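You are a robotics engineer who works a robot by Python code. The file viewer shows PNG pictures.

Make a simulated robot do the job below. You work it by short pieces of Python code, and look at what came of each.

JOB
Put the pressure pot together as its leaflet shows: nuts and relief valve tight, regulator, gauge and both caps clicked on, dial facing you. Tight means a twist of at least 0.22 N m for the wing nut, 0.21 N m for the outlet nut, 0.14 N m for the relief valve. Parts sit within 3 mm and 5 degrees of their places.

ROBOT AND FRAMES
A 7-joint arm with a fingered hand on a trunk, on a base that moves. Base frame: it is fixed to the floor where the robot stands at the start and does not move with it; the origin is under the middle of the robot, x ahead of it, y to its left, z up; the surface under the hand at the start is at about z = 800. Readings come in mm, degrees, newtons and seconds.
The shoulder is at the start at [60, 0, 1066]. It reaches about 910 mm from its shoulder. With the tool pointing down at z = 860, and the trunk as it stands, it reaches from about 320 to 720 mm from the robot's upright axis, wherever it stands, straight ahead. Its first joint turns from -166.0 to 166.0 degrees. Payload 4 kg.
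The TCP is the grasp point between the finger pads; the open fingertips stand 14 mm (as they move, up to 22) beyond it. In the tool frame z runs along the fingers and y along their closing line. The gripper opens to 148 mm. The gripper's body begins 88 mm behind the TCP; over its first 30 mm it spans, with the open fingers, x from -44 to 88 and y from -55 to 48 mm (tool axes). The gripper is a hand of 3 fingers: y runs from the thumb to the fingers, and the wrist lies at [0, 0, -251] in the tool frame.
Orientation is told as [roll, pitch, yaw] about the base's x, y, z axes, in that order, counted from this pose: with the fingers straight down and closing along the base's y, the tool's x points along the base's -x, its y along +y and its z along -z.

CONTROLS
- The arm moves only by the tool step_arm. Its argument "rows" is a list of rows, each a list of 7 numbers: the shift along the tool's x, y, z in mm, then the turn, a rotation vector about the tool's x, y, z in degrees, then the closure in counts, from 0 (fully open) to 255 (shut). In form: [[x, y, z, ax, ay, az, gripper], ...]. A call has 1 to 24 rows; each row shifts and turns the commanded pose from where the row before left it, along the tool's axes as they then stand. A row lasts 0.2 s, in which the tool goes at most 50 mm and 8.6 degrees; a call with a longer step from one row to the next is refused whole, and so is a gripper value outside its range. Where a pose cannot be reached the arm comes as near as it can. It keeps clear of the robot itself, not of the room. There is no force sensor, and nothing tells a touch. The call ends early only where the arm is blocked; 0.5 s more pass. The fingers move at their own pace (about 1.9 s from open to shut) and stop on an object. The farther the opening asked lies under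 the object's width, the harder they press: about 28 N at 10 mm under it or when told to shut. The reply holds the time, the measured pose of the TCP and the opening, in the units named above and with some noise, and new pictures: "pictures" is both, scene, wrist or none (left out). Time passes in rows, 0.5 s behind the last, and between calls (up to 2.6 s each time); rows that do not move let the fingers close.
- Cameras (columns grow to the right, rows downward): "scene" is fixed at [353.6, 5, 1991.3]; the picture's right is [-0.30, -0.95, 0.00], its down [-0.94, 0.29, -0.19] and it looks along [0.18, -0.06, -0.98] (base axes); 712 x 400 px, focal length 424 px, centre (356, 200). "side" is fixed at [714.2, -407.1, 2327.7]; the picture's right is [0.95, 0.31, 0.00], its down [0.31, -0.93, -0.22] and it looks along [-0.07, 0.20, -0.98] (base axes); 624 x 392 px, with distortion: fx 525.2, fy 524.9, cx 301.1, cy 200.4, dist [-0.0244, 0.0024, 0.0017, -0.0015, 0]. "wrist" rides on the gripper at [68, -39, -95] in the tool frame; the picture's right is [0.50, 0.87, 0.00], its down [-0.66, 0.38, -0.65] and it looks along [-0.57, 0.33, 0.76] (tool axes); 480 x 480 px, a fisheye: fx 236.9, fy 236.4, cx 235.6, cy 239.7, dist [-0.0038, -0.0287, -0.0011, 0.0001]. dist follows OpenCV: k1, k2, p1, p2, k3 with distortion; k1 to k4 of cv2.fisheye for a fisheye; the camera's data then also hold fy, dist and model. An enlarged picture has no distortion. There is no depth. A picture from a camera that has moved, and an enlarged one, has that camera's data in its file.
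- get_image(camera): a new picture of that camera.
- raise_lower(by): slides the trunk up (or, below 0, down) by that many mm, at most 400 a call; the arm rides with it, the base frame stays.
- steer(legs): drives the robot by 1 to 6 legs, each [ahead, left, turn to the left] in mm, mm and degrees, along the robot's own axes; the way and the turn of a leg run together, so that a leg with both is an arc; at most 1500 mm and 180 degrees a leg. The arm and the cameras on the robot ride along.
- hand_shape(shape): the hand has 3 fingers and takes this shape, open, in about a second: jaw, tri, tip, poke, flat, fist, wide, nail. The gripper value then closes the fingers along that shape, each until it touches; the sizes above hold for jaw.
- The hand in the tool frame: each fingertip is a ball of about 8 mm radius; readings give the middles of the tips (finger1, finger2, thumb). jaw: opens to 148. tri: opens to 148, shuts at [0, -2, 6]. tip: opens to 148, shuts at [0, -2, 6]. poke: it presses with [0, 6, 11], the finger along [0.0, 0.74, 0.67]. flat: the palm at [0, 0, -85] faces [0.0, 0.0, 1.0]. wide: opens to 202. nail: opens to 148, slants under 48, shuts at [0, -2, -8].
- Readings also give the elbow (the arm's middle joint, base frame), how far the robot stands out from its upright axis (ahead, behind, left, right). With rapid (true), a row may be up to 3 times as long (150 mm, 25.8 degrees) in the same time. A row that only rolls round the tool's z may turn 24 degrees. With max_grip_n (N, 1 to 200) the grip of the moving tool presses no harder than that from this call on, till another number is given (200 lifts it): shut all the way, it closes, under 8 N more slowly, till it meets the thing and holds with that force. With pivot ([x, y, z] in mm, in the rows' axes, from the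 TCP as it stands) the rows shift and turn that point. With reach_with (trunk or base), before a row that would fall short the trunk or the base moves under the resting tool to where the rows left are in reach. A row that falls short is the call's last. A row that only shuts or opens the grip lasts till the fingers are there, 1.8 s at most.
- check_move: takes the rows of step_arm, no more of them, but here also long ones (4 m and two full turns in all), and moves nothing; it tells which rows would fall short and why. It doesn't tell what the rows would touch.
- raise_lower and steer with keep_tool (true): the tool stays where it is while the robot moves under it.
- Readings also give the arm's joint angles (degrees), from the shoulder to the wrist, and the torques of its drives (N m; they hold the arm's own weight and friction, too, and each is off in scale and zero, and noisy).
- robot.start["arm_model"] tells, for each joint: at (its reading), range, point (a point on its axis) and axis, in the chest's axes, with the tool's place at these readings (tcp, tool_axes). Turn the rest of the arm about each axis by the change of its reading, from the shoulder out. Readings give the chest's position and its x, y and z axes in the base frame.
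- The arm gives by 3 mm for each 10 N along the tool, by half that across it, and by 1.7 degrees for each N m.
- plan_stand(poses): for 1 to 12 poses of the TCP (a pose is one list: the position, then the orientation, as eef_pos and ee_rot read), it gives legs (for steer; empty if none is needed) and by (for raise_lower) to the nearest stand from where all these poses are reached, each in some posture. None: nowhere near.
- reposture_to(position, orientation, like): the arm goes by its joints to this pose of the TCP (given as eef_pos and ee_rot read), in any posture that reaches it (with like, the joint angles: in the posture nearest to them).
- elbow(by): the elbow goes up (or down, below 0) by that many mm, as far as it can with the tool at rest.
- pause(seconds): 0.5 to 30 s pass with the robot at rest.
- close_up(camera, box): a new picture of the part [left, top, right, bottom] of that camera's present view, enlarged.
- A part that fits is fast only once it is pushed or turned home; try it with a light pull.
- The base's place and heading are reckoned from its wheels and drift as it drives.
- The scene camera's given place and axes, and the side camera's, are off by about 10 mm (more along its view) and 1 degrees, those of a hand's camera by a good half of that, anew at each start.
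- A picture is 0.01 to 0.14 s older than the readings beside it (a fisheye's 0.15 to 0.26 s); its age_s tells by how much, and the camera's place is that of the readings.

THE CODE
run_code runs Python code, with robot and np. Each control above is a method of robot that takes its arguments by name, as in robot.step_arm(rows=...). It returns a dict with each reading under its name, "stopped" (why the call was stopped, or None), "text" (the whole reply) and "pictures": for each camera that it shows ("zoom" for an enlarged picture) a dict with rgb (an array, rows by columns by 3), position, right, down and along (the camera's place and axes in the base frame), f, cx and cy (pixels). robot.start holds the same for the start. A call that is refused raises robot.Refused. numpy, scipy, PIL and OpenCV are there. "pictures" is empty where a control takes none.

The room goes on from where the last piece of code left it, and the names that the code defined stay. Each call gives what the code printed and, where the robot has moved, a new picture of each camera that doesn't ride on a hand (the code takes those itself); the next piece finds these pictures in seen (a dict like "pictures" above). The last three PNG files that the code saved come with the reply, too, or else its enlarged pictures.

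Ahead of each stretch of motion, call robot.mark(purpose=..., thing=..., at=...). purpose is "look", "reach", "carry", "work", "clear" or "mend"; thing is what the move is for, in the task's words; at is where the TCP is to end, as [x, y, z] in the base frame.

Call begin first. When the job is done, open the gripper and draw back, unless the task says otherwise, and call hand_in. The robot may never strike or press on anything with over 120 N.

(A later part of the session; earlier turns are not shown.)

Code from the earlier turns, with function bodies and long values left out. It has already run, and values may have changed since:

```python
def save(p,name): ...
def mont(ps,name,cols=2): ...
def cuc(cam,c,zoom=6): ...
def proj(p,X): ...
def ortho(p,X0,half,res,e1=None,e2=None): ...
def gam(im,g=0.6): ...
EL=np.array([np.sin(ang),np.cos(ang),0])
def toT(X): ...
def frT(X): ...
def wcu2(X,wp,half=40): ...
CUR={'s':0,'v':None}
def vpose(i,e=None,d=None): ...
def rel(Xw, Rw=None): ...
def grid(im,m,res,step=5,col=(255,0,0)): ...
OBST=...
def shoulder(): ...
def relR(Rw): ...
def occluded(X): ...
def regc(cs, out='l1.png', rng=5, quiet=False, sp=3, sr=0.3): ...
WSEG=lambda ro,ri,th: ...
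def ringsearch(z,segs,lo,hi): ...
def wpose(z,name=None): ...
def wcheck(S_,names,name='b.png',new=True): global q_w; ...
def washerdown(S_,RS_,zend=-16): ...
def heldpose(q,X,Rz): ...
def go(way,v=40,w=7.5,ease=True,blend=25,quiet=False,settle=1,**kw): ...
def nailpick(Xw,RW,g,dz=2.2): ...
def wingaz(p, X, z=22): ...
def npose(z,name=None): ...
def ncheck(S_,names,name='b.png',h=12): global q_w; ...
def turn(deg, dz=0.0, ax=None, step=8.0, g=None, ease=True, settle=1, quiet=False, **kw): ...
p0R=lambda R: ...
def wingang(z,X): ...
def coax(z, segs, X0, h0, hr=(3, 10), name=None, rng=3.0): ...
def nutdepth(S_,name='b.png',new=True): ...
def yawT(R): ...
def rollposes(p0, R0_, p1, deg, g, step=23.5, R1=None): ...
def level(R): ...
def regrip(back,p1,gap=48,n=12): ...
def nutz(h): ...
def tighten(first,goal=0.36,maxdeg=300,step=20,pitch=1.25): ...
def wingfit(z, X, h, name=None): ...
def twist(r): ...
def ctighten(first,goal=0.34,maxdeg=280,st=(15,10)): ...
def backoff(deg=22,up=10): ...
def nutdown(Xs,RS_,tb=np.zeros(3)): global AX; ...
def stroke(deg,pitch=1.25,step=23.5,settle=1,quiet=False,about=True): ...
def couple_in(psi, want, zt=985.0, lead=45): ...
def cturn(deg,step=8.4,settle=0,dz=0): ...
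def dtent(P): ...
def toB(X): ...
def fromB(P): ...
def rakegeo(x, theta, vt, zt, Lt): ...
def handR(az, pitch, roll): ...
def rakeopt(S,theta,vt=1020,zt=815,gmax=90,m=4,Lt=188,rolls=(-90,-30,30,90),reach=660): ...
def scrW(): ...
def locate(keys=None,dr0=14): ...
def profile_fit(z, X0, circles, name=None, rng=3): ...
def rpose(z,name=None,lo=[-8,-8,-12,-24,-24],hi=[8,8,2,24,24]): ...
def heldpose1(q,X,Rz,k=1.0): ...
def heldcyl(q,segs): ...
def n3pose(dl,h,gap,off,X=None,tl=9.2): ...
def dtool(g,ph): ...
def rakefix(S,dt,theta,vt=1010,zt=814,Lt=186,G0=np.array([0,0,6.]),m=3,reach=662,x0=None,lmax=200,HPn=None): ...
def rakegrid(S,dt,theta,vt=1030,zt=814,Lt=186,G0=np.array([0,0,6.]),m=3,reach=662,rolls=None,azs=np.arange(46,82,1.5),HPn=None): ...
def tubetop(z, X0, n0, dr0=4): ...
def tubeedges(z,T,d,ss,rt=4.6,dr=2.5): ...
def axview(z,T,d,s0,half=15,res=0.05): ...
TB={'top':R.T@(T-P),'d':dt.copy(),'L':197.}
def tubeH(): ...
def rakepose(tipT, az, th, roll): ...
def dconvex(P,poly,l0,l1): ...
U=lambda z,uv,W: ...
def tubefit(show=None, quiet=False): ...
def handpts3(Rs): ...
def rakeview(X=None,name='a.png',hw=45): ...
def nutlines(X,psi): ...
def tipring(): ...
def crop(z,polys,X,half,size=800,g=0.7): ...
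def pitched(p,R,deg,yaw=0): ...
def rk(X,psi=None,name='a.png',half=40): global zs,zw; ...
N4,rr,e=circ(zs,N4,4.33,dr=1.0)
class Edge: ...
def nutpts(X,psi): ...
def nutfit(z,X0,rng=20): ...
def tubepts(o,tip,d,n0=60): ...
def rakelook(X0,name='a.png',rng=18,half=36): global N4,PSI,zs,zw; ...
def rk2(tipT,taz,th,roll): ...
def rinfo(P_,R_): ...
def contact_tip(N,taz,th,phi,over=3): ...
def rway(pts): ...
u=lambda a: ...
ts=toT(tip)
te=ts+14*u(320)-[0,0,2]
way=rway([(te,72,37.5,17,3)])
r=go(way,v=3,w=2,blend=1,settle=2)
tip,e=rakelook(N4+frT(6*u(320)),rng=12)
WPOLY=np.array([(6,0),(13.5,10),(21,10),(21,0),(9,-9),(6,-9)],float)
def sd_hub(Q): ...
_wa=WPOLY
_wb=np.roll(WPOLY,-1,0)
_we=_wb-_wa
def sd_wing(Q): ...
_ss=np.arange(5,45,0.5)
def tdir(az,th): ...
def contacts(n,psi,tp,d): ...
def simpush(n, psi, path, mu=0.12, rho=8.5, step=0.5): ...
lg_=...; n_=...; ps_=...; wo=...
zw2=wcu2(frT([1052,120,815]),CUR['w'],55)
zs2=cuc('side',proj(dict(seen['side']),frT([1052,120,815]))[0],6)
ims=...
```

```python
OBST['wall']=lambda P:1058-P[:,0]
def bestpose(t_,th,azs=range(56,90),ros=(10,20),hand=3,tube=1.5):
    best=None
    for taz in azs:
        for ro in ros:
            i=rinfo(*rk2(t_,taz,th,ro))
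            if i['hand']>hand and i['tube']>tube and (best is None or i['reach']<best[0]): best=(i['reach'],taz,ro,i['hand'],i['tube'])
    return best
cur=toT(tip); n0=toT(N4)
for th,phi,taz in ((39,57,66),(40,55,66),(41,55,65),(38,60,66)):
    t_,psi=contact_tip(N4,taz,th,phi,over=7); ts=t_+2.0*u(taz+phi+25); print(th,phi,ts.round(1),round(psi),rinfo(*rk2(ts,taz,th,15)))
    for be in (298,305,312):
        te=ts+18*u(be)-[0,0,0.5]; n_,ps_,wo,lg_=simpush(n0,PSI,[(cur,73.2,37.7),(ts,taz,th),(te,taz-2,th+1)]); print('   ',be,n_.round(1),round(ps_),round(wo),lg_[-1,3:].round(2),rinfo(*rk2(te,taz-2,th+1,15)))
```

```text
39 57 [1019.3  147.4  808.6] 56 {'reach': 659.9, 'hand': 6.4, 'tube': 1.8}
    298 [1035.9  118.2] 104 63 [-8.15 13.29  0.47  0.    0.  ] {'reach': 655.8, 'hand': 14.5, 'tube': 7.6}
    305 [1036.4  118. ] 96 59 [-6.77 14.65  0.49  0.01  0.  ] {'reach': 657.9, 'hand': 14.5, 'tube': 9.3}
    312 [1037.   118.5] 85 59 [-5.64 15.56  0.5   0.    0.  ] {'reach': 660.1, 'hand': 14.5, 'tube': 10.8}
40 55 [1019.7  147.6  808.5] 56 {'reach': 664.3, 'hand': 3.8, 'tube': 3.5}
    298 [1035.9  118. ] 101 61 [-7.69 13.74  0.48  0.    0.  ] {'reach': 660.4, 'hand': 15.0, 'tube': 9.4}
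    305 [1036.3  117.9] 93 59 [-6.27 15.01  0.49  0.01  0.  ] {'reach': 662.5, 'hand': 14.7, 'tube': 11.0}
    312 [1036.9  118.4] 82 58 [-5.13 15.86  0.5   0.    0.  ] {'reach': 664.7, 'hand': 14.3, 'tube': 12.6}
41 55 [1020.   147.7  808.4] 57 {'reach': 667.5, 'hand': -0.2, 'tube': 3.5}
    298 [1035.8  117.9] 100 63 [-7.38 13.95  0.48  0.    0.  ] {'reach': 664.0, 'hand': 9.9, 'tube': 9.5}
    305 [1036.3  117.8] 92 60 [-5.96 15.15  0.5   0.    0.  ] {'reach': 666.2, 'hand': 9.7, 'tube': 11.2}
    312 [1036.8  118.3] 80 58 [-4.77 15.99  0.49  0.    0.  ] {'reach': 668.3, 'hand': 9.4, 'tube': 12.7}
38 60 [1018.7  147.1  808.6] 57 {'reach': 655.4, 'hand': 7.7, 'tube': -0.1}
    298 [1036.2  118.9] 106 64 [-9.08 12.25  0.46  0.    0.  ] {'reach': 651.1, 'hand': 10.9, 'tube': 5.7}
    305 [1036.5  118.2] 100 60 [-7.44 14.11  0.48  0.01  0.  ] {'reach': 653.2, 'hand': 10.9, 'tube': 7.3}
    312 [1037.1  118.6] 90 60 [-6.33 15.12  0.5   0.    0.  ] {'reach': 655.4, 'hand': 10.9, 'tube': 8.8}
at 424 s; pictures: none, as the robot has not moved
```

```python
th,phi,taz=39,57,66.5; t_,psi=contact_tip(N4,taz,th,phi,over=7); ts=t_+2.0*u(taz+phi+25); te=ts+16.5*u(305)-[0,0,1]
way=rway([(ts,taz,th,15,5),(ts+0.01*u(305),taz,th,15,3),(te,taz-2,th+1,15,3.5)])
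r=go(way,v=4,w=2.5,blend=0.5,settle=2); print(r['fingertips']); tip,e=rakelook(N4+frT(10*u(305)),rng=12)
```

```text
[1019.2  147.4  808.6] {'reach': 660.4, 'hand': 7.4, 'tube': 2.5}
[1019.2  147.4  808.6] {'reach': 660.4, 'hand': 7.4, 'tube': 2.5}
[1028.7  133.8  807.6] {'reach': 658.7, 'hand': 14.0, 'tube': 8.9}
t 426.3 pos [921.1, -266.0, 931.0] rot [-46.3, 35.8, 154.2] err [0.05 1.29 0.76] [-0.   -0.19 -0.09] gap 10.1 q [-37.2, 83.8, 40.4, 26.9, 128.6, -20.1, -33.5] tau [0.56, -19.33, 2.95, -6.74, -0.11, 1.18, -0.02] chest [124.6, -697.9, 1116.2]  
[[7.1, 2.8, 4.4], [-7.8, 4.2, 3.7], [0.4, -11.0, 3.8]]
nut [1032.6  124.4  810.2] wings 83 score 353 | tip [1027.5  137.8  811.4] rel [-5.1 13.4  1.2] az 65.0 slope 38.9 | gamma 12.1 phi 198 top [-1.4 -0.5 -6.2] e [-0.1  0.2  1.8]
at 426 s; pictures: scene, side, a.png
```

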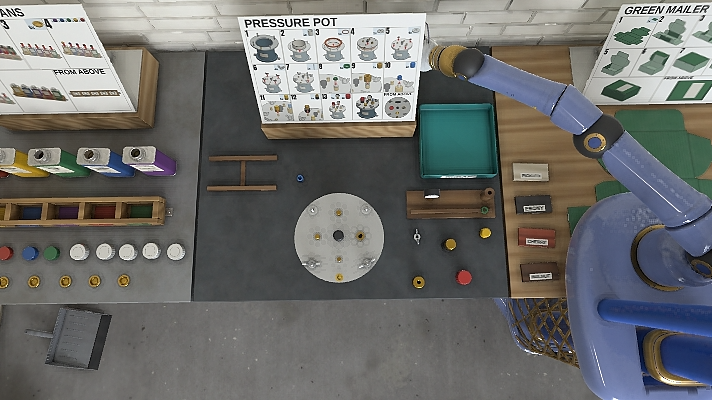

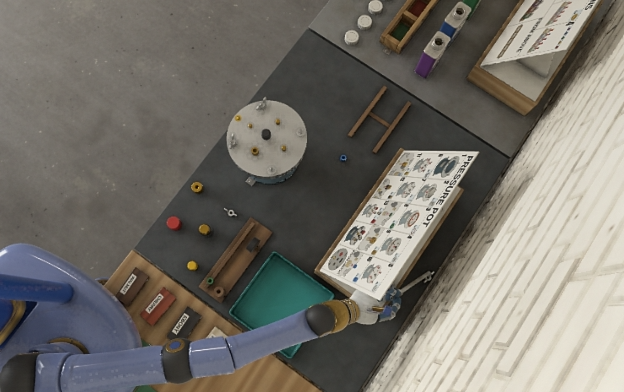

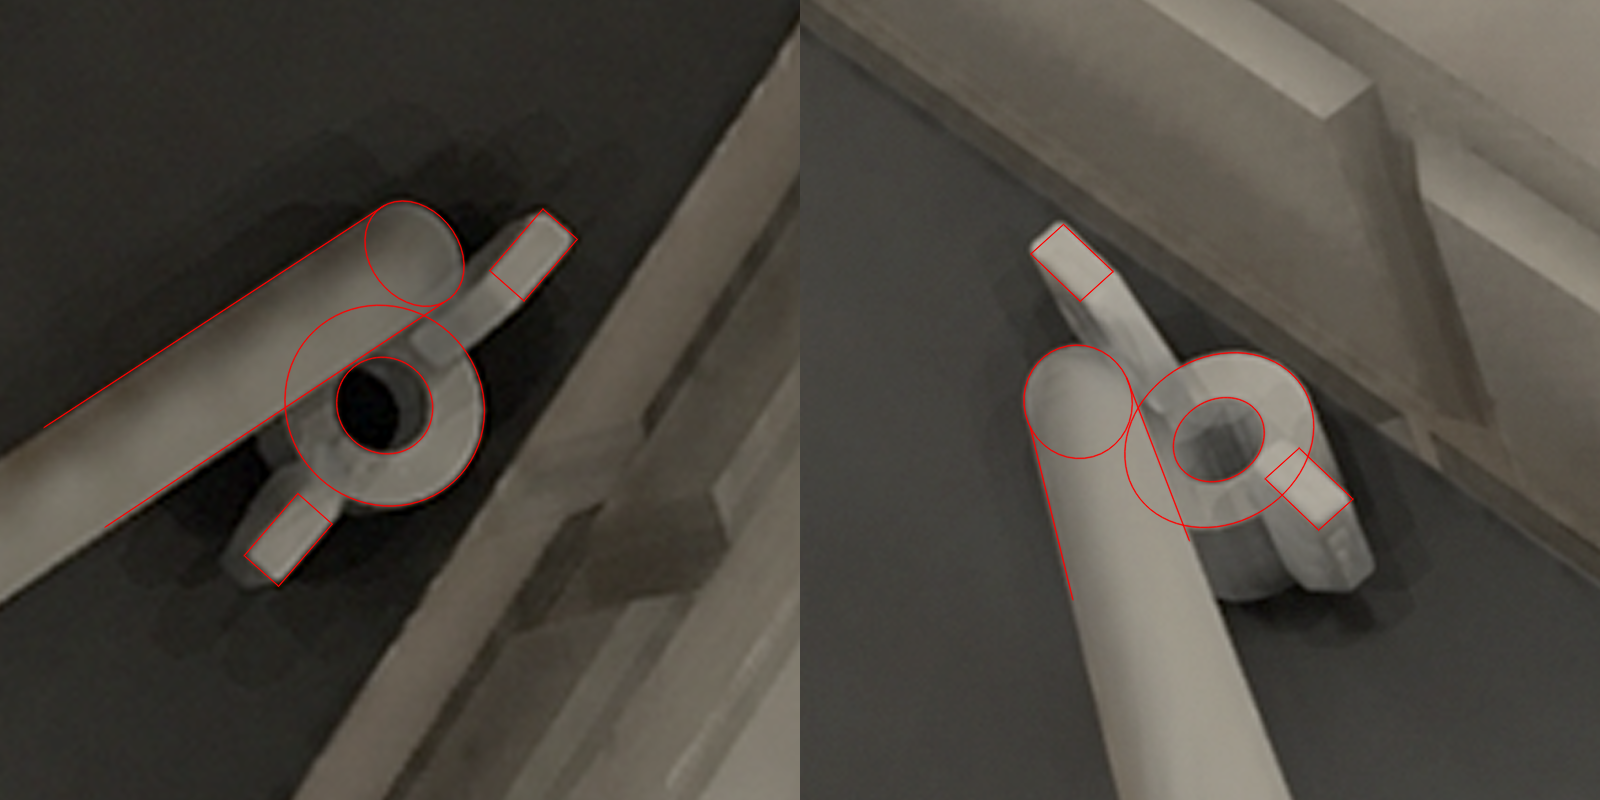

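```python
def rakefeas(N,side,psi_,over,reach=659.5,stand=0.,ths=np.arange(64,34,-1.),ro=15):
    # steepest tube, and for it the least azimuth that clears the box, with the contact at psi_ from the upright
    for th in ths:
        phi=side*np.degrees(np.arccos(min(1,np.tan(np.radians(th))/np.tan(np.radians(psi_)))))
        for taz in np.arange(54,96,1.):
            t_,_=contact_tip(N,taz,th,phi,over); t_=t_+stand*u(taz+phi); i=rinfo(*rk2(t_,taz,th,ro))
            if i['reach']>reach+25: break
            if i['hand']>4 and i['tube']>2.5:
                if i['reach']<=reach: return t_,taz,th,phi
                break
TB['d']=dtool(11.6,193); Sw=shoulder()
for nn,side in (((1032.6,124.4),-1),((1020,123),-1),((1007,121),-1),((1007,121),1),((1012,122),1),((1020,108),1),((1033,90),1),((1033,90),-1),((1005,84),1),((1020,40),1),((1020,0),1)):
    print(nn,side,rakefeas(frT(list(nn)+[810.2]),side,66,6.5))
```

```text
(1032.6, 124.4) -1 (array([1048.65,  125.57,  808.14]), np.float64(56.0), np.float64(39.0), np.float64(-68.8666935132829))
(1020, 123) -1 (array([1035.95,  125.26,  807.97]), np.float64(59.0), np.float64(41.0), np.float64(-67.23009044271184))
(1007, 121) -1 (array([1022.77,  124.38,  807.8 ]), np.float64(62.0), np.float64(43.0), np.float64(-65.46919225007616))
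(1007, 121) 1 None
(1012, 122) 1 None
(1020, 108) 1 (array([1012.45,  122.25,  807.8 ]), np.float64(68.0), np.float64(43.0), np.float64(65.46919225007616))
(1033, 90) 1 (array([1028.06,  105.37,  807.64]), np.float64(59.0), np.float64(45.0), np.float64(63.562029087487986))
(1033, 90) -1 (array([1049.09,   91.3 ,  807.72]), np.float64(54.0), np.float64(44.0), np.float64(-64.53546421230394))
(1005, 84) 1 (array([994.65,  96.37, 807.8 ]), np.float64(80.0), np.float64(43.0), np.float64(65.46919225007616))
(1020, 40) 1 (array([1017.32,   55.97,  807.04]), np.float64(57.0), np.float64(53.0), np.float64(53.78347228480227))
(1020, 0) 1 (array([1019.56,   16.2 ,  806.78]), np.float64(54.0), np.float64(57.0), np.float64(46.7178134029526))
at 426 s; pictures: none, as the robot has not moved
```

```python
def maxaz(N,th,phi,over,reach=660,ro=15,stand=0):
    out=None
    for taz in np.arange(54,96,1.):
        t_,_=contact_tip(N,taz,th,phi,over); t_=t_+stand*u(taz+phi); i=rinfo(*rk2(t_,taz,th,ro))
        if i['reach']<=reach and i['hand']>3 and i['tube']>2: out=(t_.round(1),taz,i)
    return out
for nn in ((1032.6,124.4),(1022,123),(1011,121)):
    for th in (36,37.5): print(nn,th,maxaz(frT(list(nn)+[810.2]),th,-68,6.5))
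n0=toT(N4); ts=contact_tip(N4,61,37,-66,6.5)[0]+2*u(0); 
for dl in (-2,-4,-6):
    te=contact_tip(frT([1011.5,124.4+dl,810.2]),73,37,-68,6.5)[0]
    for pe in (-1,0,1):
        n_,ps_,wo,lg_=simpush(n0,PSI,[(ts+[0,pe,0],61,37),(te+[0,pe,0],73,37)]); print(dl,pe,n_.round(1),round(ps_),round(wo),lg_[-1,3:].round(2))
print(ts,rinfo(*rk2(ts,61,37,15)))
```

```text
(1032.6, 124.4) 36 None
(1032.6, 124.4) 37.5 (array([1048.3,  128.1,  808.4]), np.float64(64.0), {'reach': 658.5, 'hand': 6.1, 'tube': 19.8})
(1022, 123) 36 (array([1037.1,  128.7,  808.7]), np.float64(71.0), {'reach': 659.4, 'hand': 4.7, 'tube': 19.7})
(1022, 123) 37.5 (array([1037.3,  128. ,  808.4]), np.float64(69.0), {'reach': 659.3, 'hand': 8.0, 'tube': 19.2})
(1011, 121) 36 (array([1025.8,  127.5,  808.7]), np.float64(74.0), {'reach': 658.3, 'hand': 5.6, 'tube': 15.8})
(1011, 121) 37.5 (array([1025.9,  127.1,  808.4]), np.float64(73.0), {'reach': 659.9, 'hand': 9.7, 'tube': 17.0})
-2 -1 [1011.6  125.8] 73 64 [14.82  1.7   0.48  0.    0.  ]
-2 0 [1011.5  125.3] 79 63 [14.98  3.27  0.48  0.    0.  ]
-2 1 [1011.4  124.9] 86 59 [15.01  4.65  0.48  0.    0.  ]
-4 -1 [1012.3  126.6] 67 65 [14.1  -1.05  0.44  0.    0.  ]
-4 0 [1011.6  124.8] 70 63 [14.82  1.69  0.47  0.    0.  ]
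-4 1 [1011.4  123.9] 74 59 [15.    3.61  0.48  0.    0.  ]
-6 -1 [1014.4  128.3] 67 68 [12.01 -4.75  0.34  0.    0.  ]
-6 0 [1012.6  126.2] 67 64 [13.86 -1.65  0.42  0.    0.  ]
-6 1 [1011.7  124.2] 67 60 [14.77  1.38  0.46  0.    0.  ]
[1050.46  127.79  808.66] {'reach': 654.4, 'hand': 4.5, 'tube': 16.2}
at 426 s; pictures: none, as the robot has not moved
```

```python
def tubenow():
    P,R=vpose(CUR['v']); d=toT(R@TB['d']); return toT(P+R@(TB['top']+TB['d']*TB['L'])),np.degrees(np.arctan2(d[1],d[0])),np.degrees(np.arcsin(-d[2]))
def hop(ts,taz,th,ro=15):
    c,a0,h0=tubenow(); n0=toT(N4); mid=n0+[0,3,15]
    return [((c+mid)/2*[1,1,0]+[0,0,n0[2]+11],a0,h0,ro,7),(mid,(a0+taz)/2,(h0+th)/2,ro,8),(ts*[1,1,0]+[0,0,n0[2]+10],taz,th,ro,7),(ts,taz,th,ro,4.5),(ts+[0,0,-0.05],taz,th,ro,3)]
n0=toT(N4); ts=contact_tip(N4,63,37.3,-66,7)[0]+2*u(0); te=contact_tip(frT([1011,121.4,810.2]),74,37.3,-68,7.5)[0]-[1,0,0]
pts=hop(ts,63,37.3)+[(te,74,37.3,15,4)]
print(simpush(n0,PSI,[tubenow()]+[p_[:3] for p_ in pts])[:3])
way=rway(pts); r=go(way,v=5,w=3,blend=0.7,settle=2); print(r['fingertips']); tip,e=rakelook(N4+frT([-14,0,0]),rng=14)
```

```text
(array([1009.94,  124.72]), np.float64(72.55731100115686), np.float64(0.0))
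[1031.   131.3  821.2] {'reach': 655.7, 'hand': 18.1, 'tube': 16.0}
[1032.6  127.4  825.2] {'reach': 648.6, 'hand': 19.1, 'tube': 17.2}
[1050.5  128.7  820.2] {'reach': 657.4, 'hand': 17.1, 'tube': 27.9}
[1050.5  128.7  808.3] {'reach': 658.4, 'hand': 5.2, 'tube': 19.4}
[1050.5  128.7  808.3] {'reach': 658.4, 'hand': 5.2, 'tube': 19.4}
[1025.1  128.5  807.9] {'reach': 662.3, 'hand': 8.5, 'tube': 17.1}
t 429.8 pos [933.4, -292.2, 923.2] rot [-48.9, 37.0, 163.1] err [ 0.12 -0.46  0.59] [ 0.05 -0.25 -0.13] gap 10.1 q [-31.3, 91.7, 67.5, 19.0, 135.4, -25.4, -73.8] tau [0.18, -19.66, 3.5, -3.03, 0.34, 1.05, 0.01] chest [124.6, -697.9, 1116.2]  
[[5.8, 3.5, 3.2], [-7.8, 4.2, 3.7], [0.4, -11.0, 3.8]]
nut [1022.8  120.8  810.2] wings 80 score 357 | tip [1036.4  126.8  809.8] rel [13.6  6.  -0.4] az 69.8 slope 36.2 | gamma 8.2 phi 189 top [-2.9 -1.  -5.5] e [0.  0.7 1.8]
at 430 s; pictures: scene, side, a.png
```

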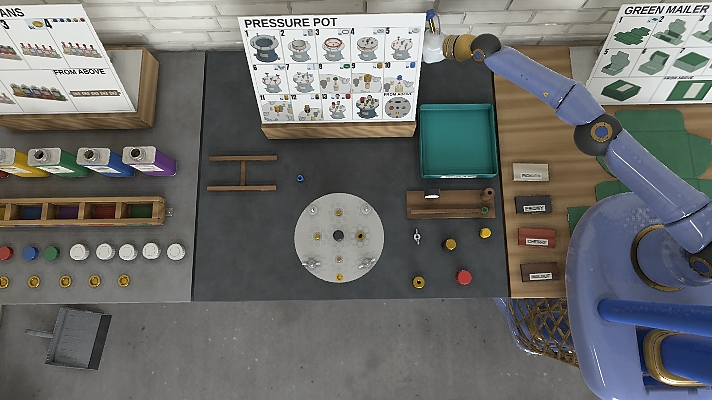

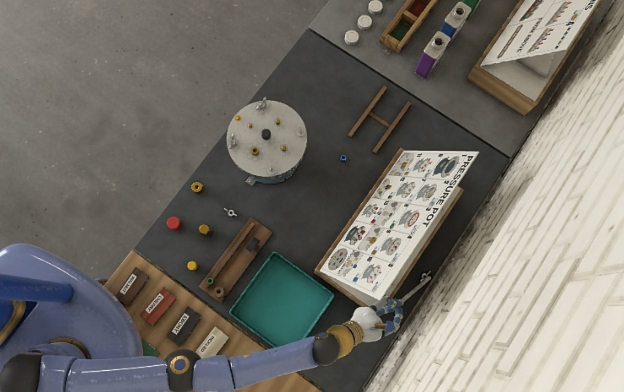

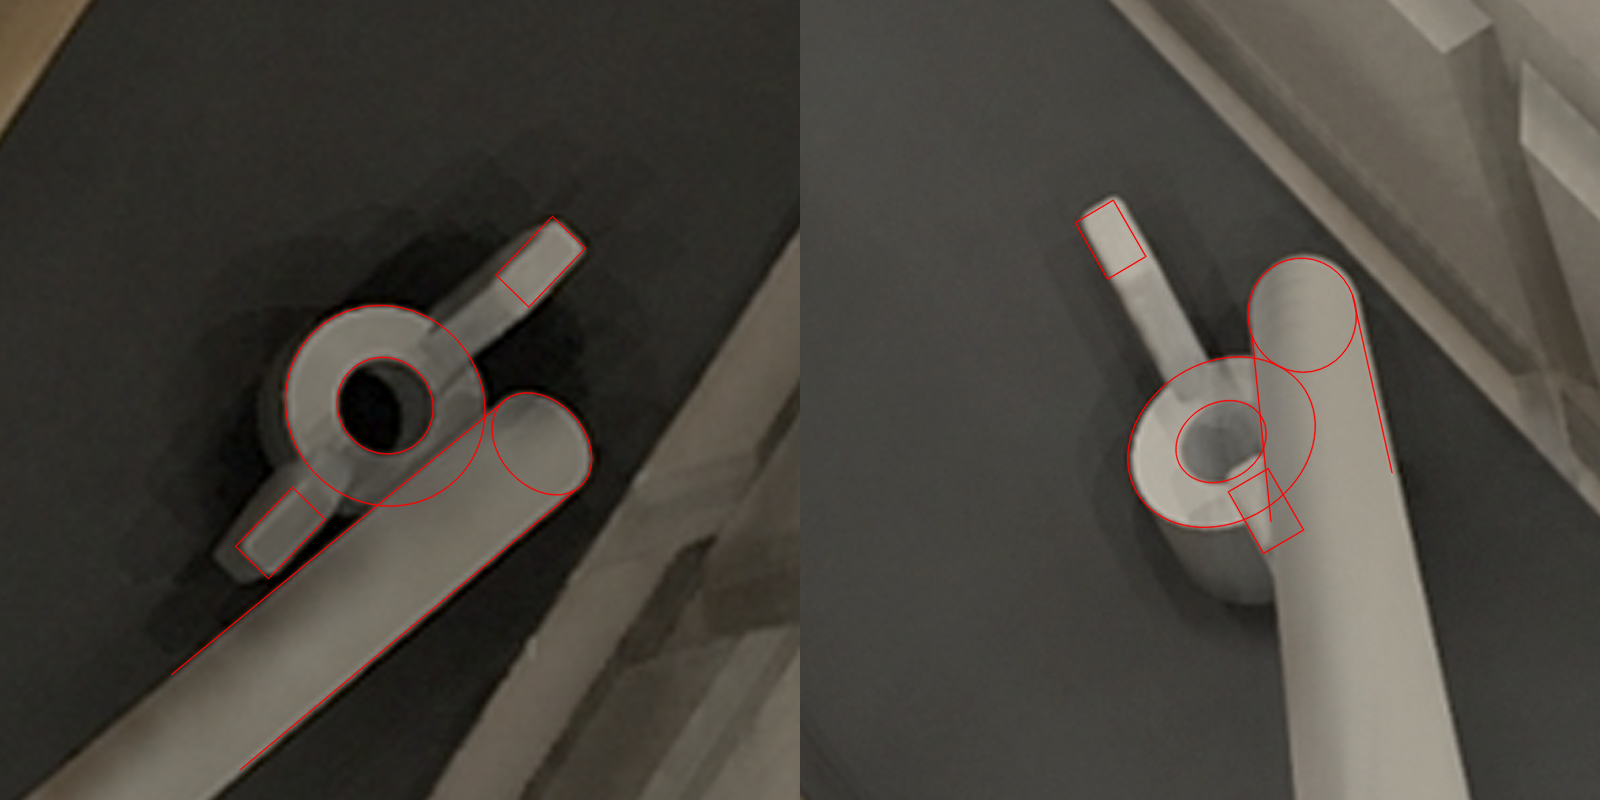

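```python
TBm=dict(TB); TB['d']=dtool(9,187); Sw=shoulder()
def minaz(N,th,psi_,over,side=1,reach=661,ros=(8,16,26),stand=0,hand=2.5,tube=1.2):
    phi=side*np.degrees(np.arccos(min(1,np.tan(np.radians(th))/np.tan(np.radians(psi_)))))
    for taz in np.arange(50,96,1.):
        t_,_=contact_tip(N,taz,th,phi,over); t_=t_+stand*u(taz+phi); o_=[(rinfo(*rk2(t_,taz,th,ro)),ro) for ro in ros]; o_=[x for x in o_ if x[0]['hand']>hand and x[0]['tube']>tube]
        if o_: i,ro=min(o_,key=lambda x:x[0]['reach']); return taz,round(phi),round(taz+phi+173),ro,i
for nn in ((1022.8,120.8),(1016,118.5),(1010,116.5),(1004,114)):
    for th in (37,39,41,43): print(nn,th,minaz(frT(list(nn)+[810.2]),th,60,6,stand=1))
```

```text
(1022.8, 120.8) 37 (np.float64(71.0), 64, 308, 8, {'reach': 654.4, 'hand': 7.2, 'tube': 2.6})
(1022.8, 120.8) 39 (np.float64(68.0), 62, 303, 8, {'reach': 655.2, 'hand': 12.2, 'tube': 1.3})
(1022.8, 120.8) 41 (np.float64(66.0), 60, 299, 8, {'reach': 660.0, 'hand': 14.8, 'tube': 1.7})
(1022.8, 120.8) 43 (np.float64(63.0), 57, 293, 8, {'reach': 665.6, 'hand': 3.6, 'tube': 1.4})
(1016, 118.5) 37 (np.float64(75.0), 64, 312, 8, {'reach': 658.6, 'hand': 9.1, 'tube': 2.0})
(1016, 118.5) 39 (np.float64(73.0), 62, 308, 8, {'reach': 659.8, 'hand': 14.3, 'tube': 1.4})
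(1016, 118.5) 41 (np.float64(72.0), 60, 305, 8, {'reach': 665.0, 'hand': 20.2, 'tube': 2.4})
(1016, 118.5) 43 (np.float64(69.0), 57, 299, 8, {'reach': 667.4, 'hand': 16.5, 'tube': 1.3})
(1010, 116.5) 37 (np.float64(79.0), 64, 316, 16, {'reach': 665.3, 'hand': 11.5, 'tube': 2.3})
(1010, 116.5) 39 (np.float64(78.0), 62, 313, 16, {'reach': 668.4, 'hand': 16.7, 'tube': 2.5})
(1010, 116.5) 41 (np.float64(76.0), 60, 309, 8, {'reach': 669.5, 'hand': 21.2, 'tube': 1.6})
(1010, 116.5) 43 (np.float64(75.0), 57, 305, 8, {'reach': 674.8, 'hand': 27.1, 'tube': 2.3})
(1004, 114) 37 (np.float64(83.0), 64, 320, 26, {'reach': 673.6, 'hand': 13.8, 'tube': 2.7})
(1004, 114) 39 (np.float64(82.0), 62, 317, 16, {'reach': 675.7, 'hand': 18.0, 'tube': 2.4})
(1004, 114) 41 (np.float64(81.0), 60, 314, 16, {'reach': 678.8, 'hand': 23.3, 'tube': 2.3})
(1004, 114) 43 (np.float64(80.0), 57, 310, 8, {'reach': 683.0, 'hand': 28.1, 'tube': 2.4})
at 430 s; pictures: none, as the robot has not moved
```

```python
TB.update(TBm); c,a0,h0=tubenow(); te=c+7.5*u(195)-[0,0,2.5]
way=rway([(te,a0+1.5,h0+0.3,15,3)]); r=go(way,v=3,w=3,blend=0.7,settle=0,quiet=True)
N4=N4+frT(6*u(197)); n0=toT(N4); ts=contact_tip(N4,73,38.5,63,6)[0]+1.5*u(150); TB['d']=dtool(9,187)
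pts=[(te+[1,0,9],a0+1.5,h0+0.3,15,6),(n0+[0,3,15],72,37.5,12,8),(ts*[1,1,0]+[0,0,n0[2]+10],73,38.5,10,7)]
way=[]
for t_,taz,th,ro,sp in pts: P_,R_=rk2(t_,taz,th,ro); print(rinfo(P_,R_)); way.append((rel(P_),relR(R_),255,sp))
r=go(way,v=6,w=3,blend=1,settle=2); print(r['fingertips']); tip,e=rakelook(N4,rng=8)
```

```text
[1029.2  124.9  807.3] {'reach': 660.5, 'hand': 7.8, 'tube': 14.0}
{'reach': 658.5, 'hand': 15.9, 'tube': 20.0}
{'reach': 651.1, 'hand': 28.1, 'tube': 13.5}
{'reach': 657.9, 'hand': 23.8, 'tube': 5.1}
t 433.2 pos [917.3, -277.4, 940.0] rot [-45.0, 39.7, 171.3] err [0.09 0.44 0.54] [ 0.04  0.23 -0.04] gap 9.7 q [-29.5, 88.8, 67.6, 24.7, 133.5, -27.2, -76.4] tau [0.36, -19.48, 4.33, -3.21, 0.3, 1.18, 0.01] chest [124.6, -697.9, 1116.2]  
[[7.0, 3.5, 5.3], [-7.8, 4.2, 3.7], [0.4, -11.0, 3.8]]
nut [1016.3  118.6  810.2] wings 78 score 385 | tip [1005.2  133.3  819.2] rel [-11.1  14.7   9. ] az 73.8 slope 39.1 | gamma 9.4 phi 186 top [-1.9 -1.6 -6.3] e [0.2 0.4 1.1]
at 433 s; pictures: scene, side, a.png
```

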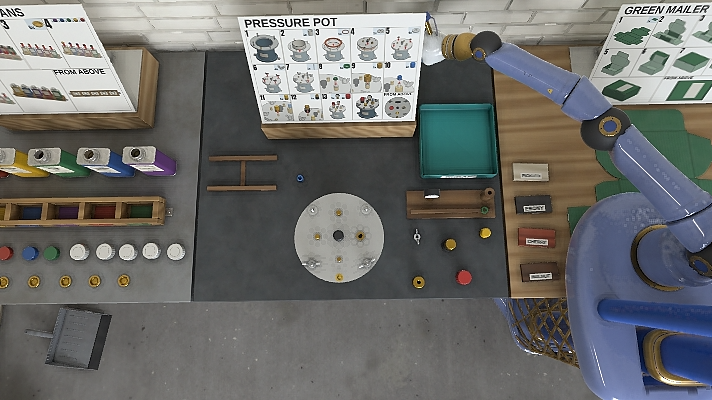

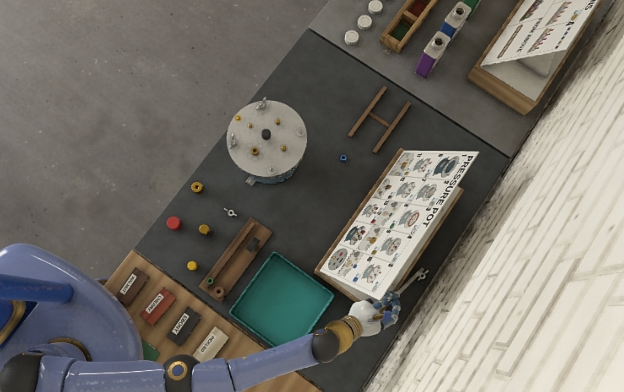

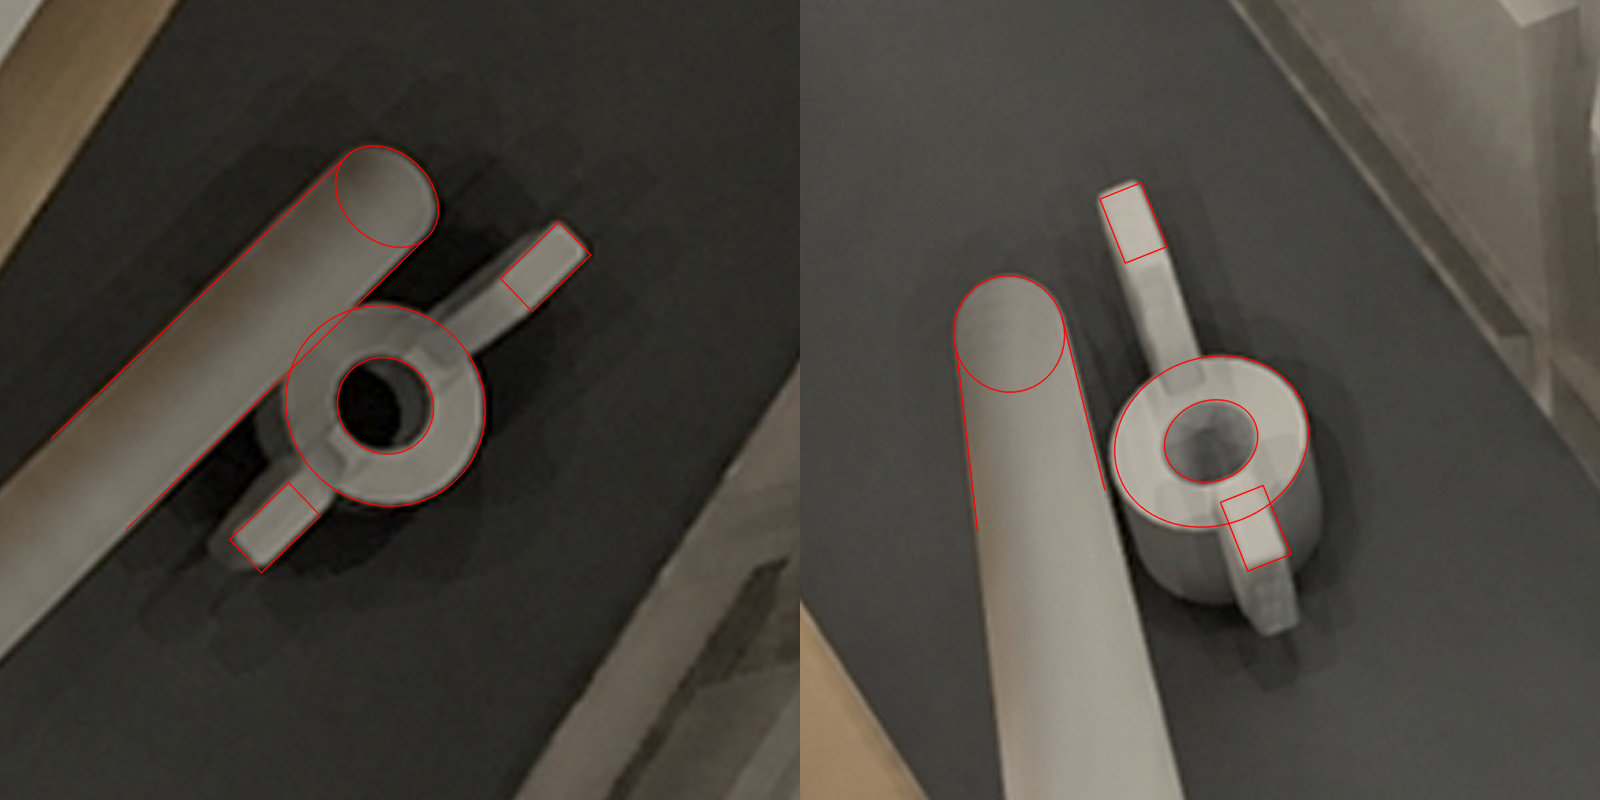

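```python
def best_th(N,side,psi_,over,reach=660,**kw):
    out=None
    for th in np.arange(36,66,1.):
        if th>=psi_: break
        m=minaz(N,th,psi_,over,side,**kw)
        if m is None: continue
        if m[4]['reach']<=reach: out=(th,)+m
        elif out is not None: break
    return out
def segment(side,L,psi_=61,over=7,give=(1.2,2.0),reach=660):
    n0=toT(N4); c,a0,h0=tubenow(); m0=best_th(N4,side,psi_,over,reach); d0=m0[1]+m0[2]+180-7*side
    n1=n0+L*u(d0); m1=best_th(frT(n1),side,psi_,over,reach); d1=m1[1]+m1[2]+180-7*side; n1=n0+L*u((d0+d1)/2)
    ts=contact_tip(N4,m0[1],m0[0],m0[2],over)[0]; te=contact_tip(frT(n1),m1[1],m1[0],m1[2],over)[0]; print(m0,m1,n1.round(1))
    return (ts,m0[1],m0[0],m0[4]),(te+give[0]*u(d1)-[0,0,give[1]],m1[1],m1[0],m1[4]),n1
s0,s1,n1=segment(1,17); ts=s0[0]+1.2*u(150)
pts=[(ts,s0[1],s0[2],s0[3],4.5),(ts-[0,0,0.05],s0[1],s0[2],s0[3],3),s1+(3.5,)]
n_,ps_,wo,lg_=simpush(toT(N4),PSI,[tubenow()]+[p_[:3] for p_ in pts]); print(n_,ps_,wo,lg_[-1,3:].round(1))
way=rway(pts); r=go(way,v=4,w=3,blend=0.7,settle=2); tip,e=rakelook(frT(n1),rng=14)
```

```text
(np.float64(39.0), np.float64(73.0), 63, 309, 8, {'reach': 659.6, 'hand': 11.8, 'tube': 2.2}) (np.float64(44.0), np.float64(59.0), 58, 290, 8, {'reach': 658.3, 'hand': 4.4, 'tube': 3.0}) [1024.7  103.8  810.2]
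[1029.76  105.61] 85.32727416088555 61.56354894671324 [-8.1 13.3  0.5  0.   0. ]
[1007.3  133.7  808.2] {'reach': 659.3, 'hand': 11.7, 'tube': 1.3}
[1007.3  133.7  808.2] {'reach': 659.3, 'hand': 11.6, 'tube': 1.2}
[1021.6  118.9  805.7] {'reach': 655.0, 'hand': 3.9, 'tube': 0.3}
t 436.1 pos [907.2, -264.1, 939.7] rot [-38.4, 39.2, 161.8] err [0.07 0.86 1.49] [-0.33 -0.23 -0.03] gap 9.6 q [-37.1, 80.2, 40.0, 31.5, 122.8, -24.2, -32.4] tau [0.25, -19.17, 3.09, -6.78, -0.13, 1.07, -0.03] chest [124.6, -697.9, 1116.2]  
nut [1028.7  110.3  810.2] wings 76 score 394 | tip [1019.1  120.7  806. ] rel [-9.6 10.4 -4.2] az 60.2 slope 44.0 | gamma 10.5 phi 190 top [-1.6 -1.4 -6.2] e [-0.   0.3  0.3]
at 436 s; pictures: scene, side, a.png
```

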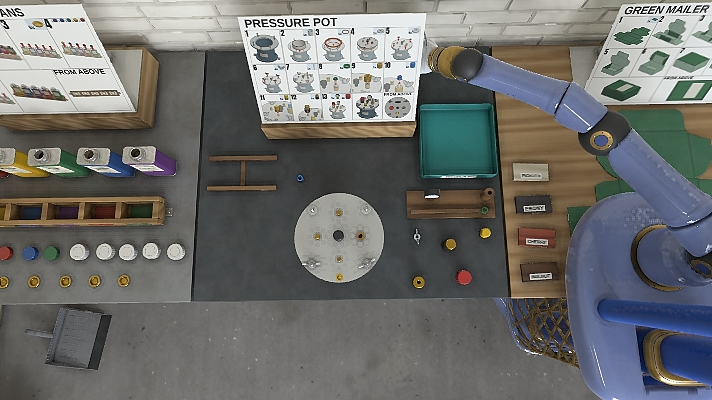

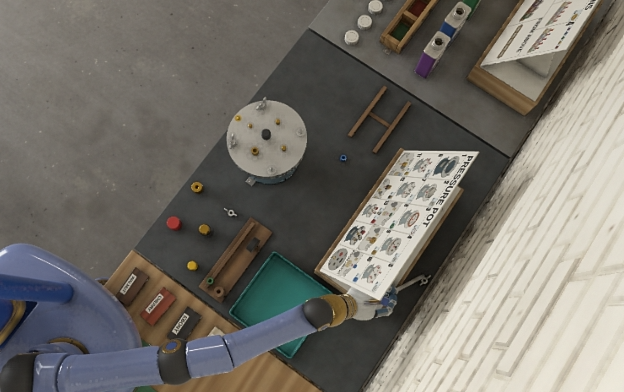

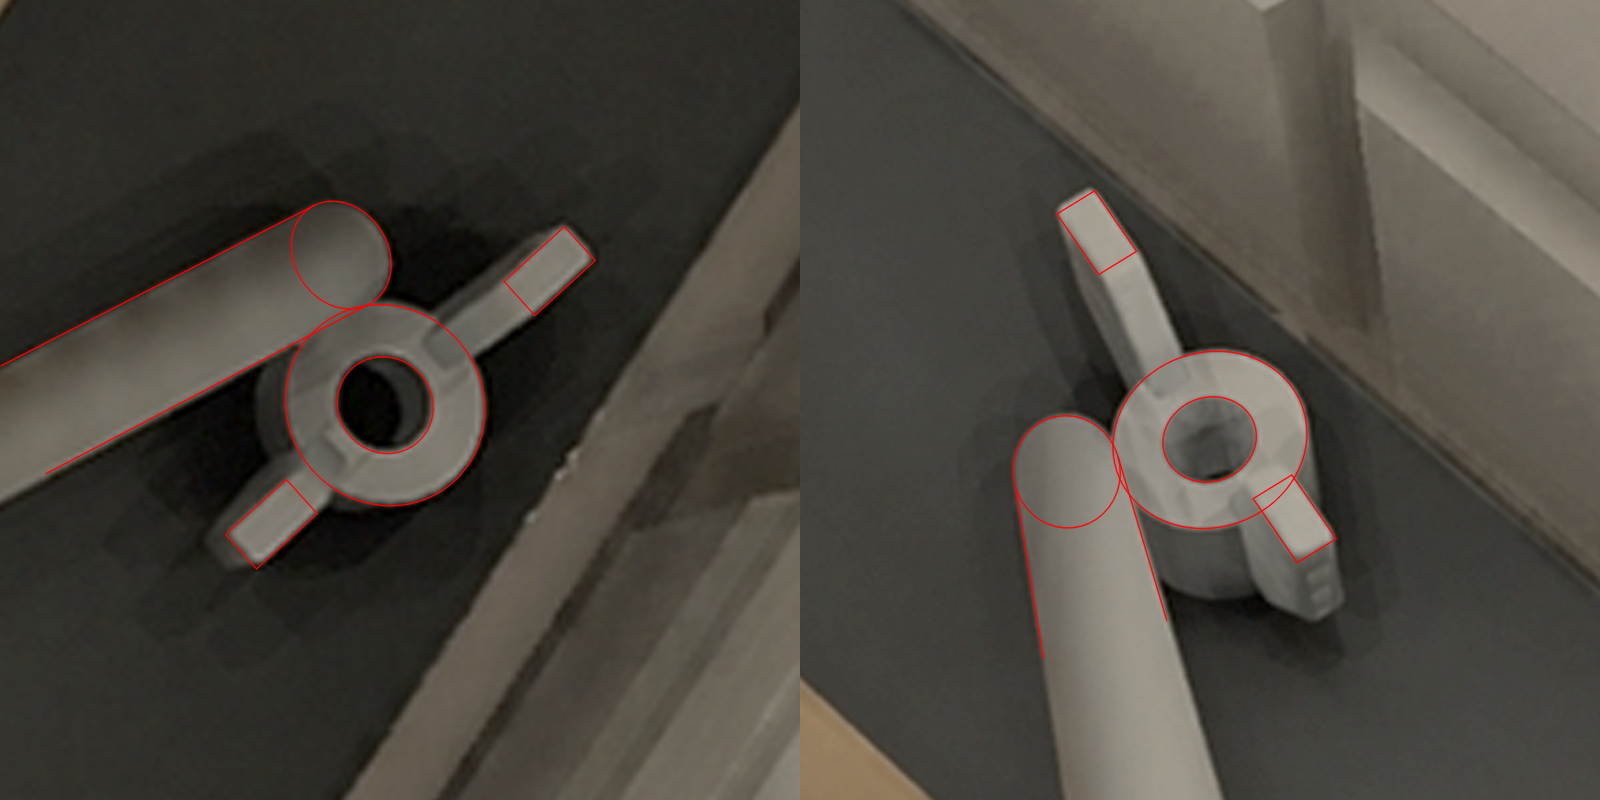

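```python
Sw=shoulder()
def bestdir(N,side,psi_,over=6,reach=660,ros=(0,10,20,35,50),hand=3,tube=2,ths=np.arange(38,62,1.)):
    best=None
    for th in ths:
        phi=side*np.degrees(np.arccos(min(1,np.tan(np.radians(th))/np.tan(np.radians(psi_))))); ok=False
        for taz in (np.arange(44,90,2.) if side>0 else np.arange(90,44,-2.)):
            t_,_=contact_tip(N,taz,th,phi,over)
            for ro in ros:
                P_,R_=rk2(t_,taz,th,ro)
                if np.linalg.norm(P_-251*R_[:,2]-Sw)>reach: continue
                i=rinfo(P_,R_)
                if i['hand']>hand and i['tube']>tube: ok=True; break
            if ok: break
        if ok:
            dr=taz+phi+180
            if best is None or side*dr<side*best[0]: best=(round(dr),th,taz,round(phi),ro,i)
    return best
for l_ in (110,95,80,65,50,30): print(l_,bestdir(frT([1031,l_,810.2]),1,56))
```

```text
110 (291, np.float64(42.0), np.float64(58.0), 53, 0, {'reach': 652.3, 'hand': 4.3, 'tube': 4.0})
95 (286, np.float64(45.0), np.float64(58.0), 48, 0, {'reach': 655.9, 'hand': 5.2, 'tube': 9.1})
80 (282, np.float64(47.0), np.float64(58.0), 44, 0, {'reach': 655.6, 'hand': 8.5, 'tube': 12.5})
65 (275, np.float64(49.0), np.float64(56.0), 39, 0, {'reach': 655.5, 'hand': 7.5, 'tube': 14.4})
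50 (268, np.float64(51.0), np.float64(54.0), 34, 0, {'reach': 656.5, 'hand': 7.9, 'tube': 16.7})
30 (256, np.float64(53.0), np.float64(50.0), 26, 0, {'reach': 655.6, 'hand': 7.7, 'tube': 18.3})
at 436 s; pictures: none, as the robot has not moved
```

```python
def relphi():
    c,a0,h0=tubenow(); cs=contacts(toT(N4),PSI,c,tdir(a0,h0)); k,pen,C,N_=cs[0]
    return 'hub: pen %.1f push az %.0f from upright %.0f | wings pen %.1f %.1f'%(pen,np.degrees(np.arctan2(N_[1],N_[0]))%360,np.degrees(np.arccos(-N_[2])),cs[1][1],cs[2][1])
def shove(direction,L,over=7,daz=0,dth=0,ro=None,sink=1.0,look=True,go_=True):
    global tip,e,N4
    c,a0,h0=tubenow(); n0=toT(N4); phi=(direction-a0)%360-180; ro=RO if ro is None else ro
    ts,psi=contact_tip(N4,a0,h0,phi,over); te=contact_tip(frT(n0+L*u(direction)),a0+daz,h0+dth,phi-daz,over)[0]-[0,0,sink]
    mid=(c+ts)/2; rr=mid-n0; rr[2]=0; mid=mid+rr/np.linalg.norm(rr)*min(1.5,np.linalg.norm(ts-c)**2/90)
    pts=[(mid,a0,h0,RO,4),(ts,a0,h0,RO,4),(te,a0+daz,h0+dth,ro,4)]
    n_,ps_,wo,lg_=simpush(n0,PSI,[(c,a0,h0)]+[p_[:3] for p_ in pts],mu=0.05); print('psi',round(psi),'model',n_.round(1),round(ps_),rinfo(*rk2(ts,a0,h0,RO)),rinfo(*rk2(te,a0+daz,h0+dth,ro)))
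    if not go_: return
    way=[]
    for t_,taz,th,r_,sp in pts: P_,R_=rk2(t_,taz,th,r_); way.append((rel(P_),relR(R_),255,sp))
    go(way,v=4,w=3,blend=0.5,settle=2,quiet=True); globals()['RO']=ro
    tip,e=rakelook(frT(n0+0.8*L*u(direction)),rng=max(8,L*0.8)); dn=toT(N4)-n0; print('moved %.1f toward %.0f'%(np.linalg.norm(dn),np.degrees(np.arctan2(dn[1],dn[0]))%360),relphi())
RO=8; print(relphi()); shove(290,12,dth=0.5,daz=-1)
```

```text
hub: pen 0.5 push az 331 from upright 90 | wings pen -5.9 -8.9
psi 56 model [1033.9   98.8] 77 {'reach': 664.5, 'hand': 2.5, 'tube': 7.3} {'reach': 660.8, 'hand': 9.1, 'tube': 9.9}
nut [1035.4  103.9  810.2] wings 72 score 372 | tip [1028.5  117.6  807.1] rel [-6.8 13.6 -3.1] az 60.6 slope 44.4 | gamma 11.3 phi 192 top [-1.4 -1.4 -6.2] e [0.4 0.4 0.9]
moved 9.2 toward 316 hub: pen 0.5 push az 314 from upright 71 | wings pen -4.4 -9.4
at 438 s; pictures: scene, side, a.png
```

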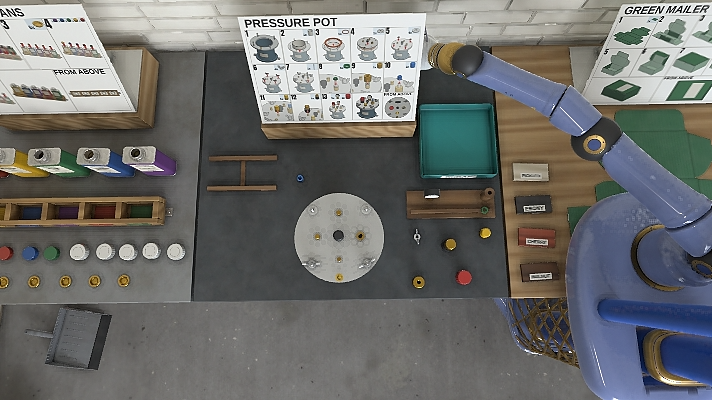

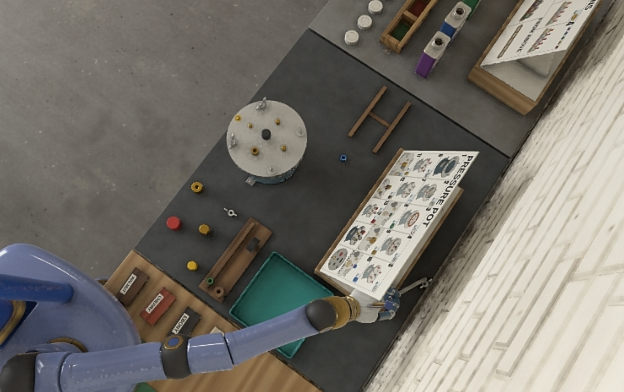

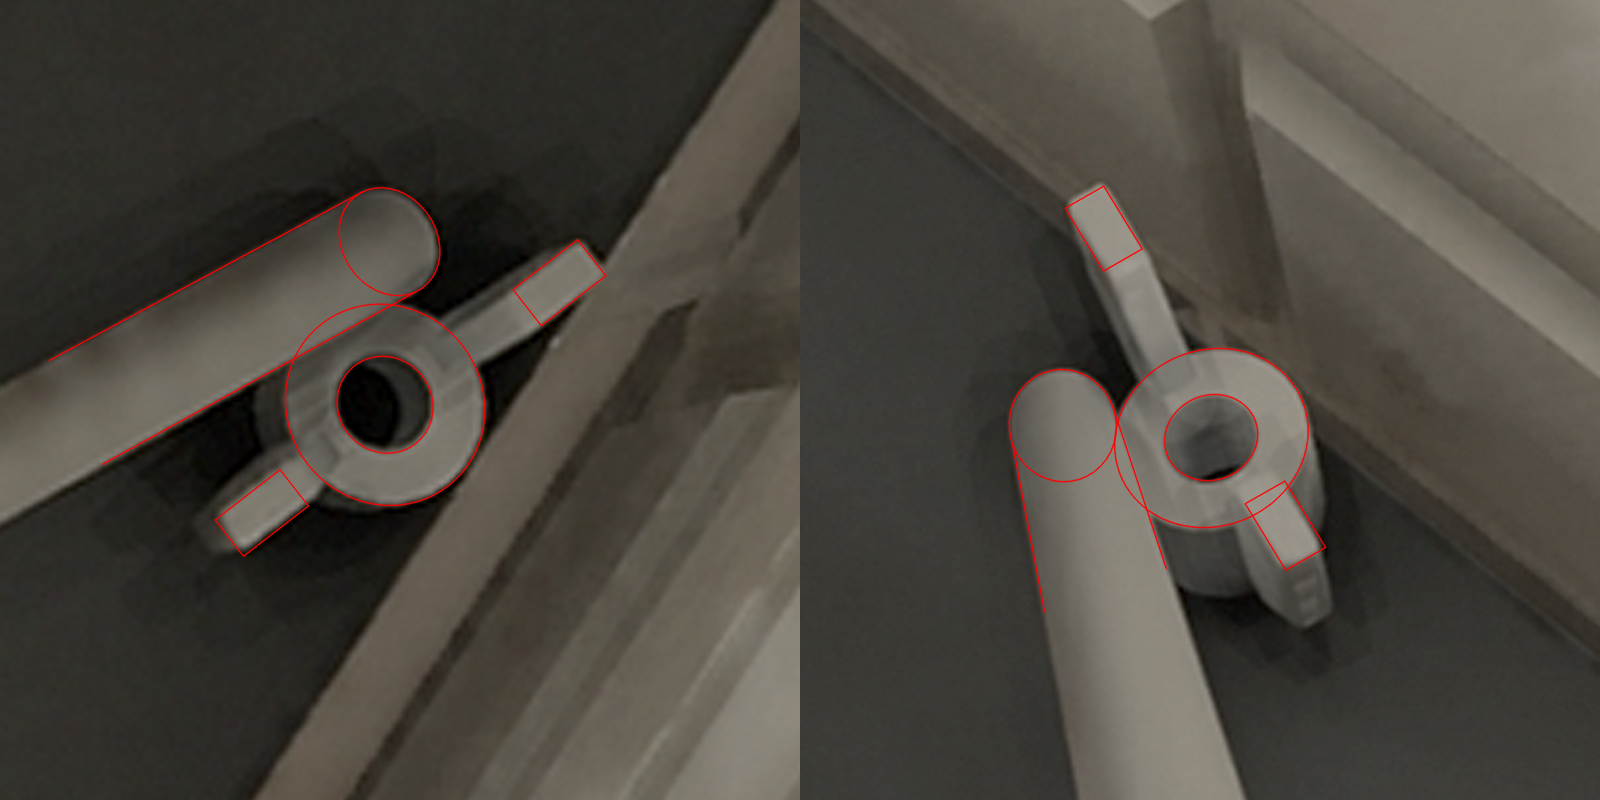

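```python
import inspect
tip,e=rakelook(N4,rng=6)
print(relphi()); print(tubenow()); print(Sw, toT(Sw))
s=robot.get_image(camera='side'); save(s['pictures']['side']['rgb'],'b.png') if False else None
from PIL import Image
Image.fromarray(s['pictures']['side']['rgb']).resize((1248,784),Image.LANCZOS).save('b.png')
```

```text
nut [1035.2  104.1  810.2] wings 72 score 372 | tip [1028.4  117.5  807.4] rel [-6.9 13.4 -2.8] az 60.6 slope 44.4 | gamma 11.3 phi 192 top [-1.3 -1.4 -6.4] e [0.3 0.4 1.1]
hub: pen 0.6 push az 313 from upright 72 | wings pen -4.4 -9.4
(array([1028.37,  117.53,  807.37]), np.float64(60.6299171676457), np.float64(44.44686494121092))
[ 180.04 -719.02 1116.19] [ 382.55 -634.87 1116.19]
at 438 s; pictures: a.png, b.png
```

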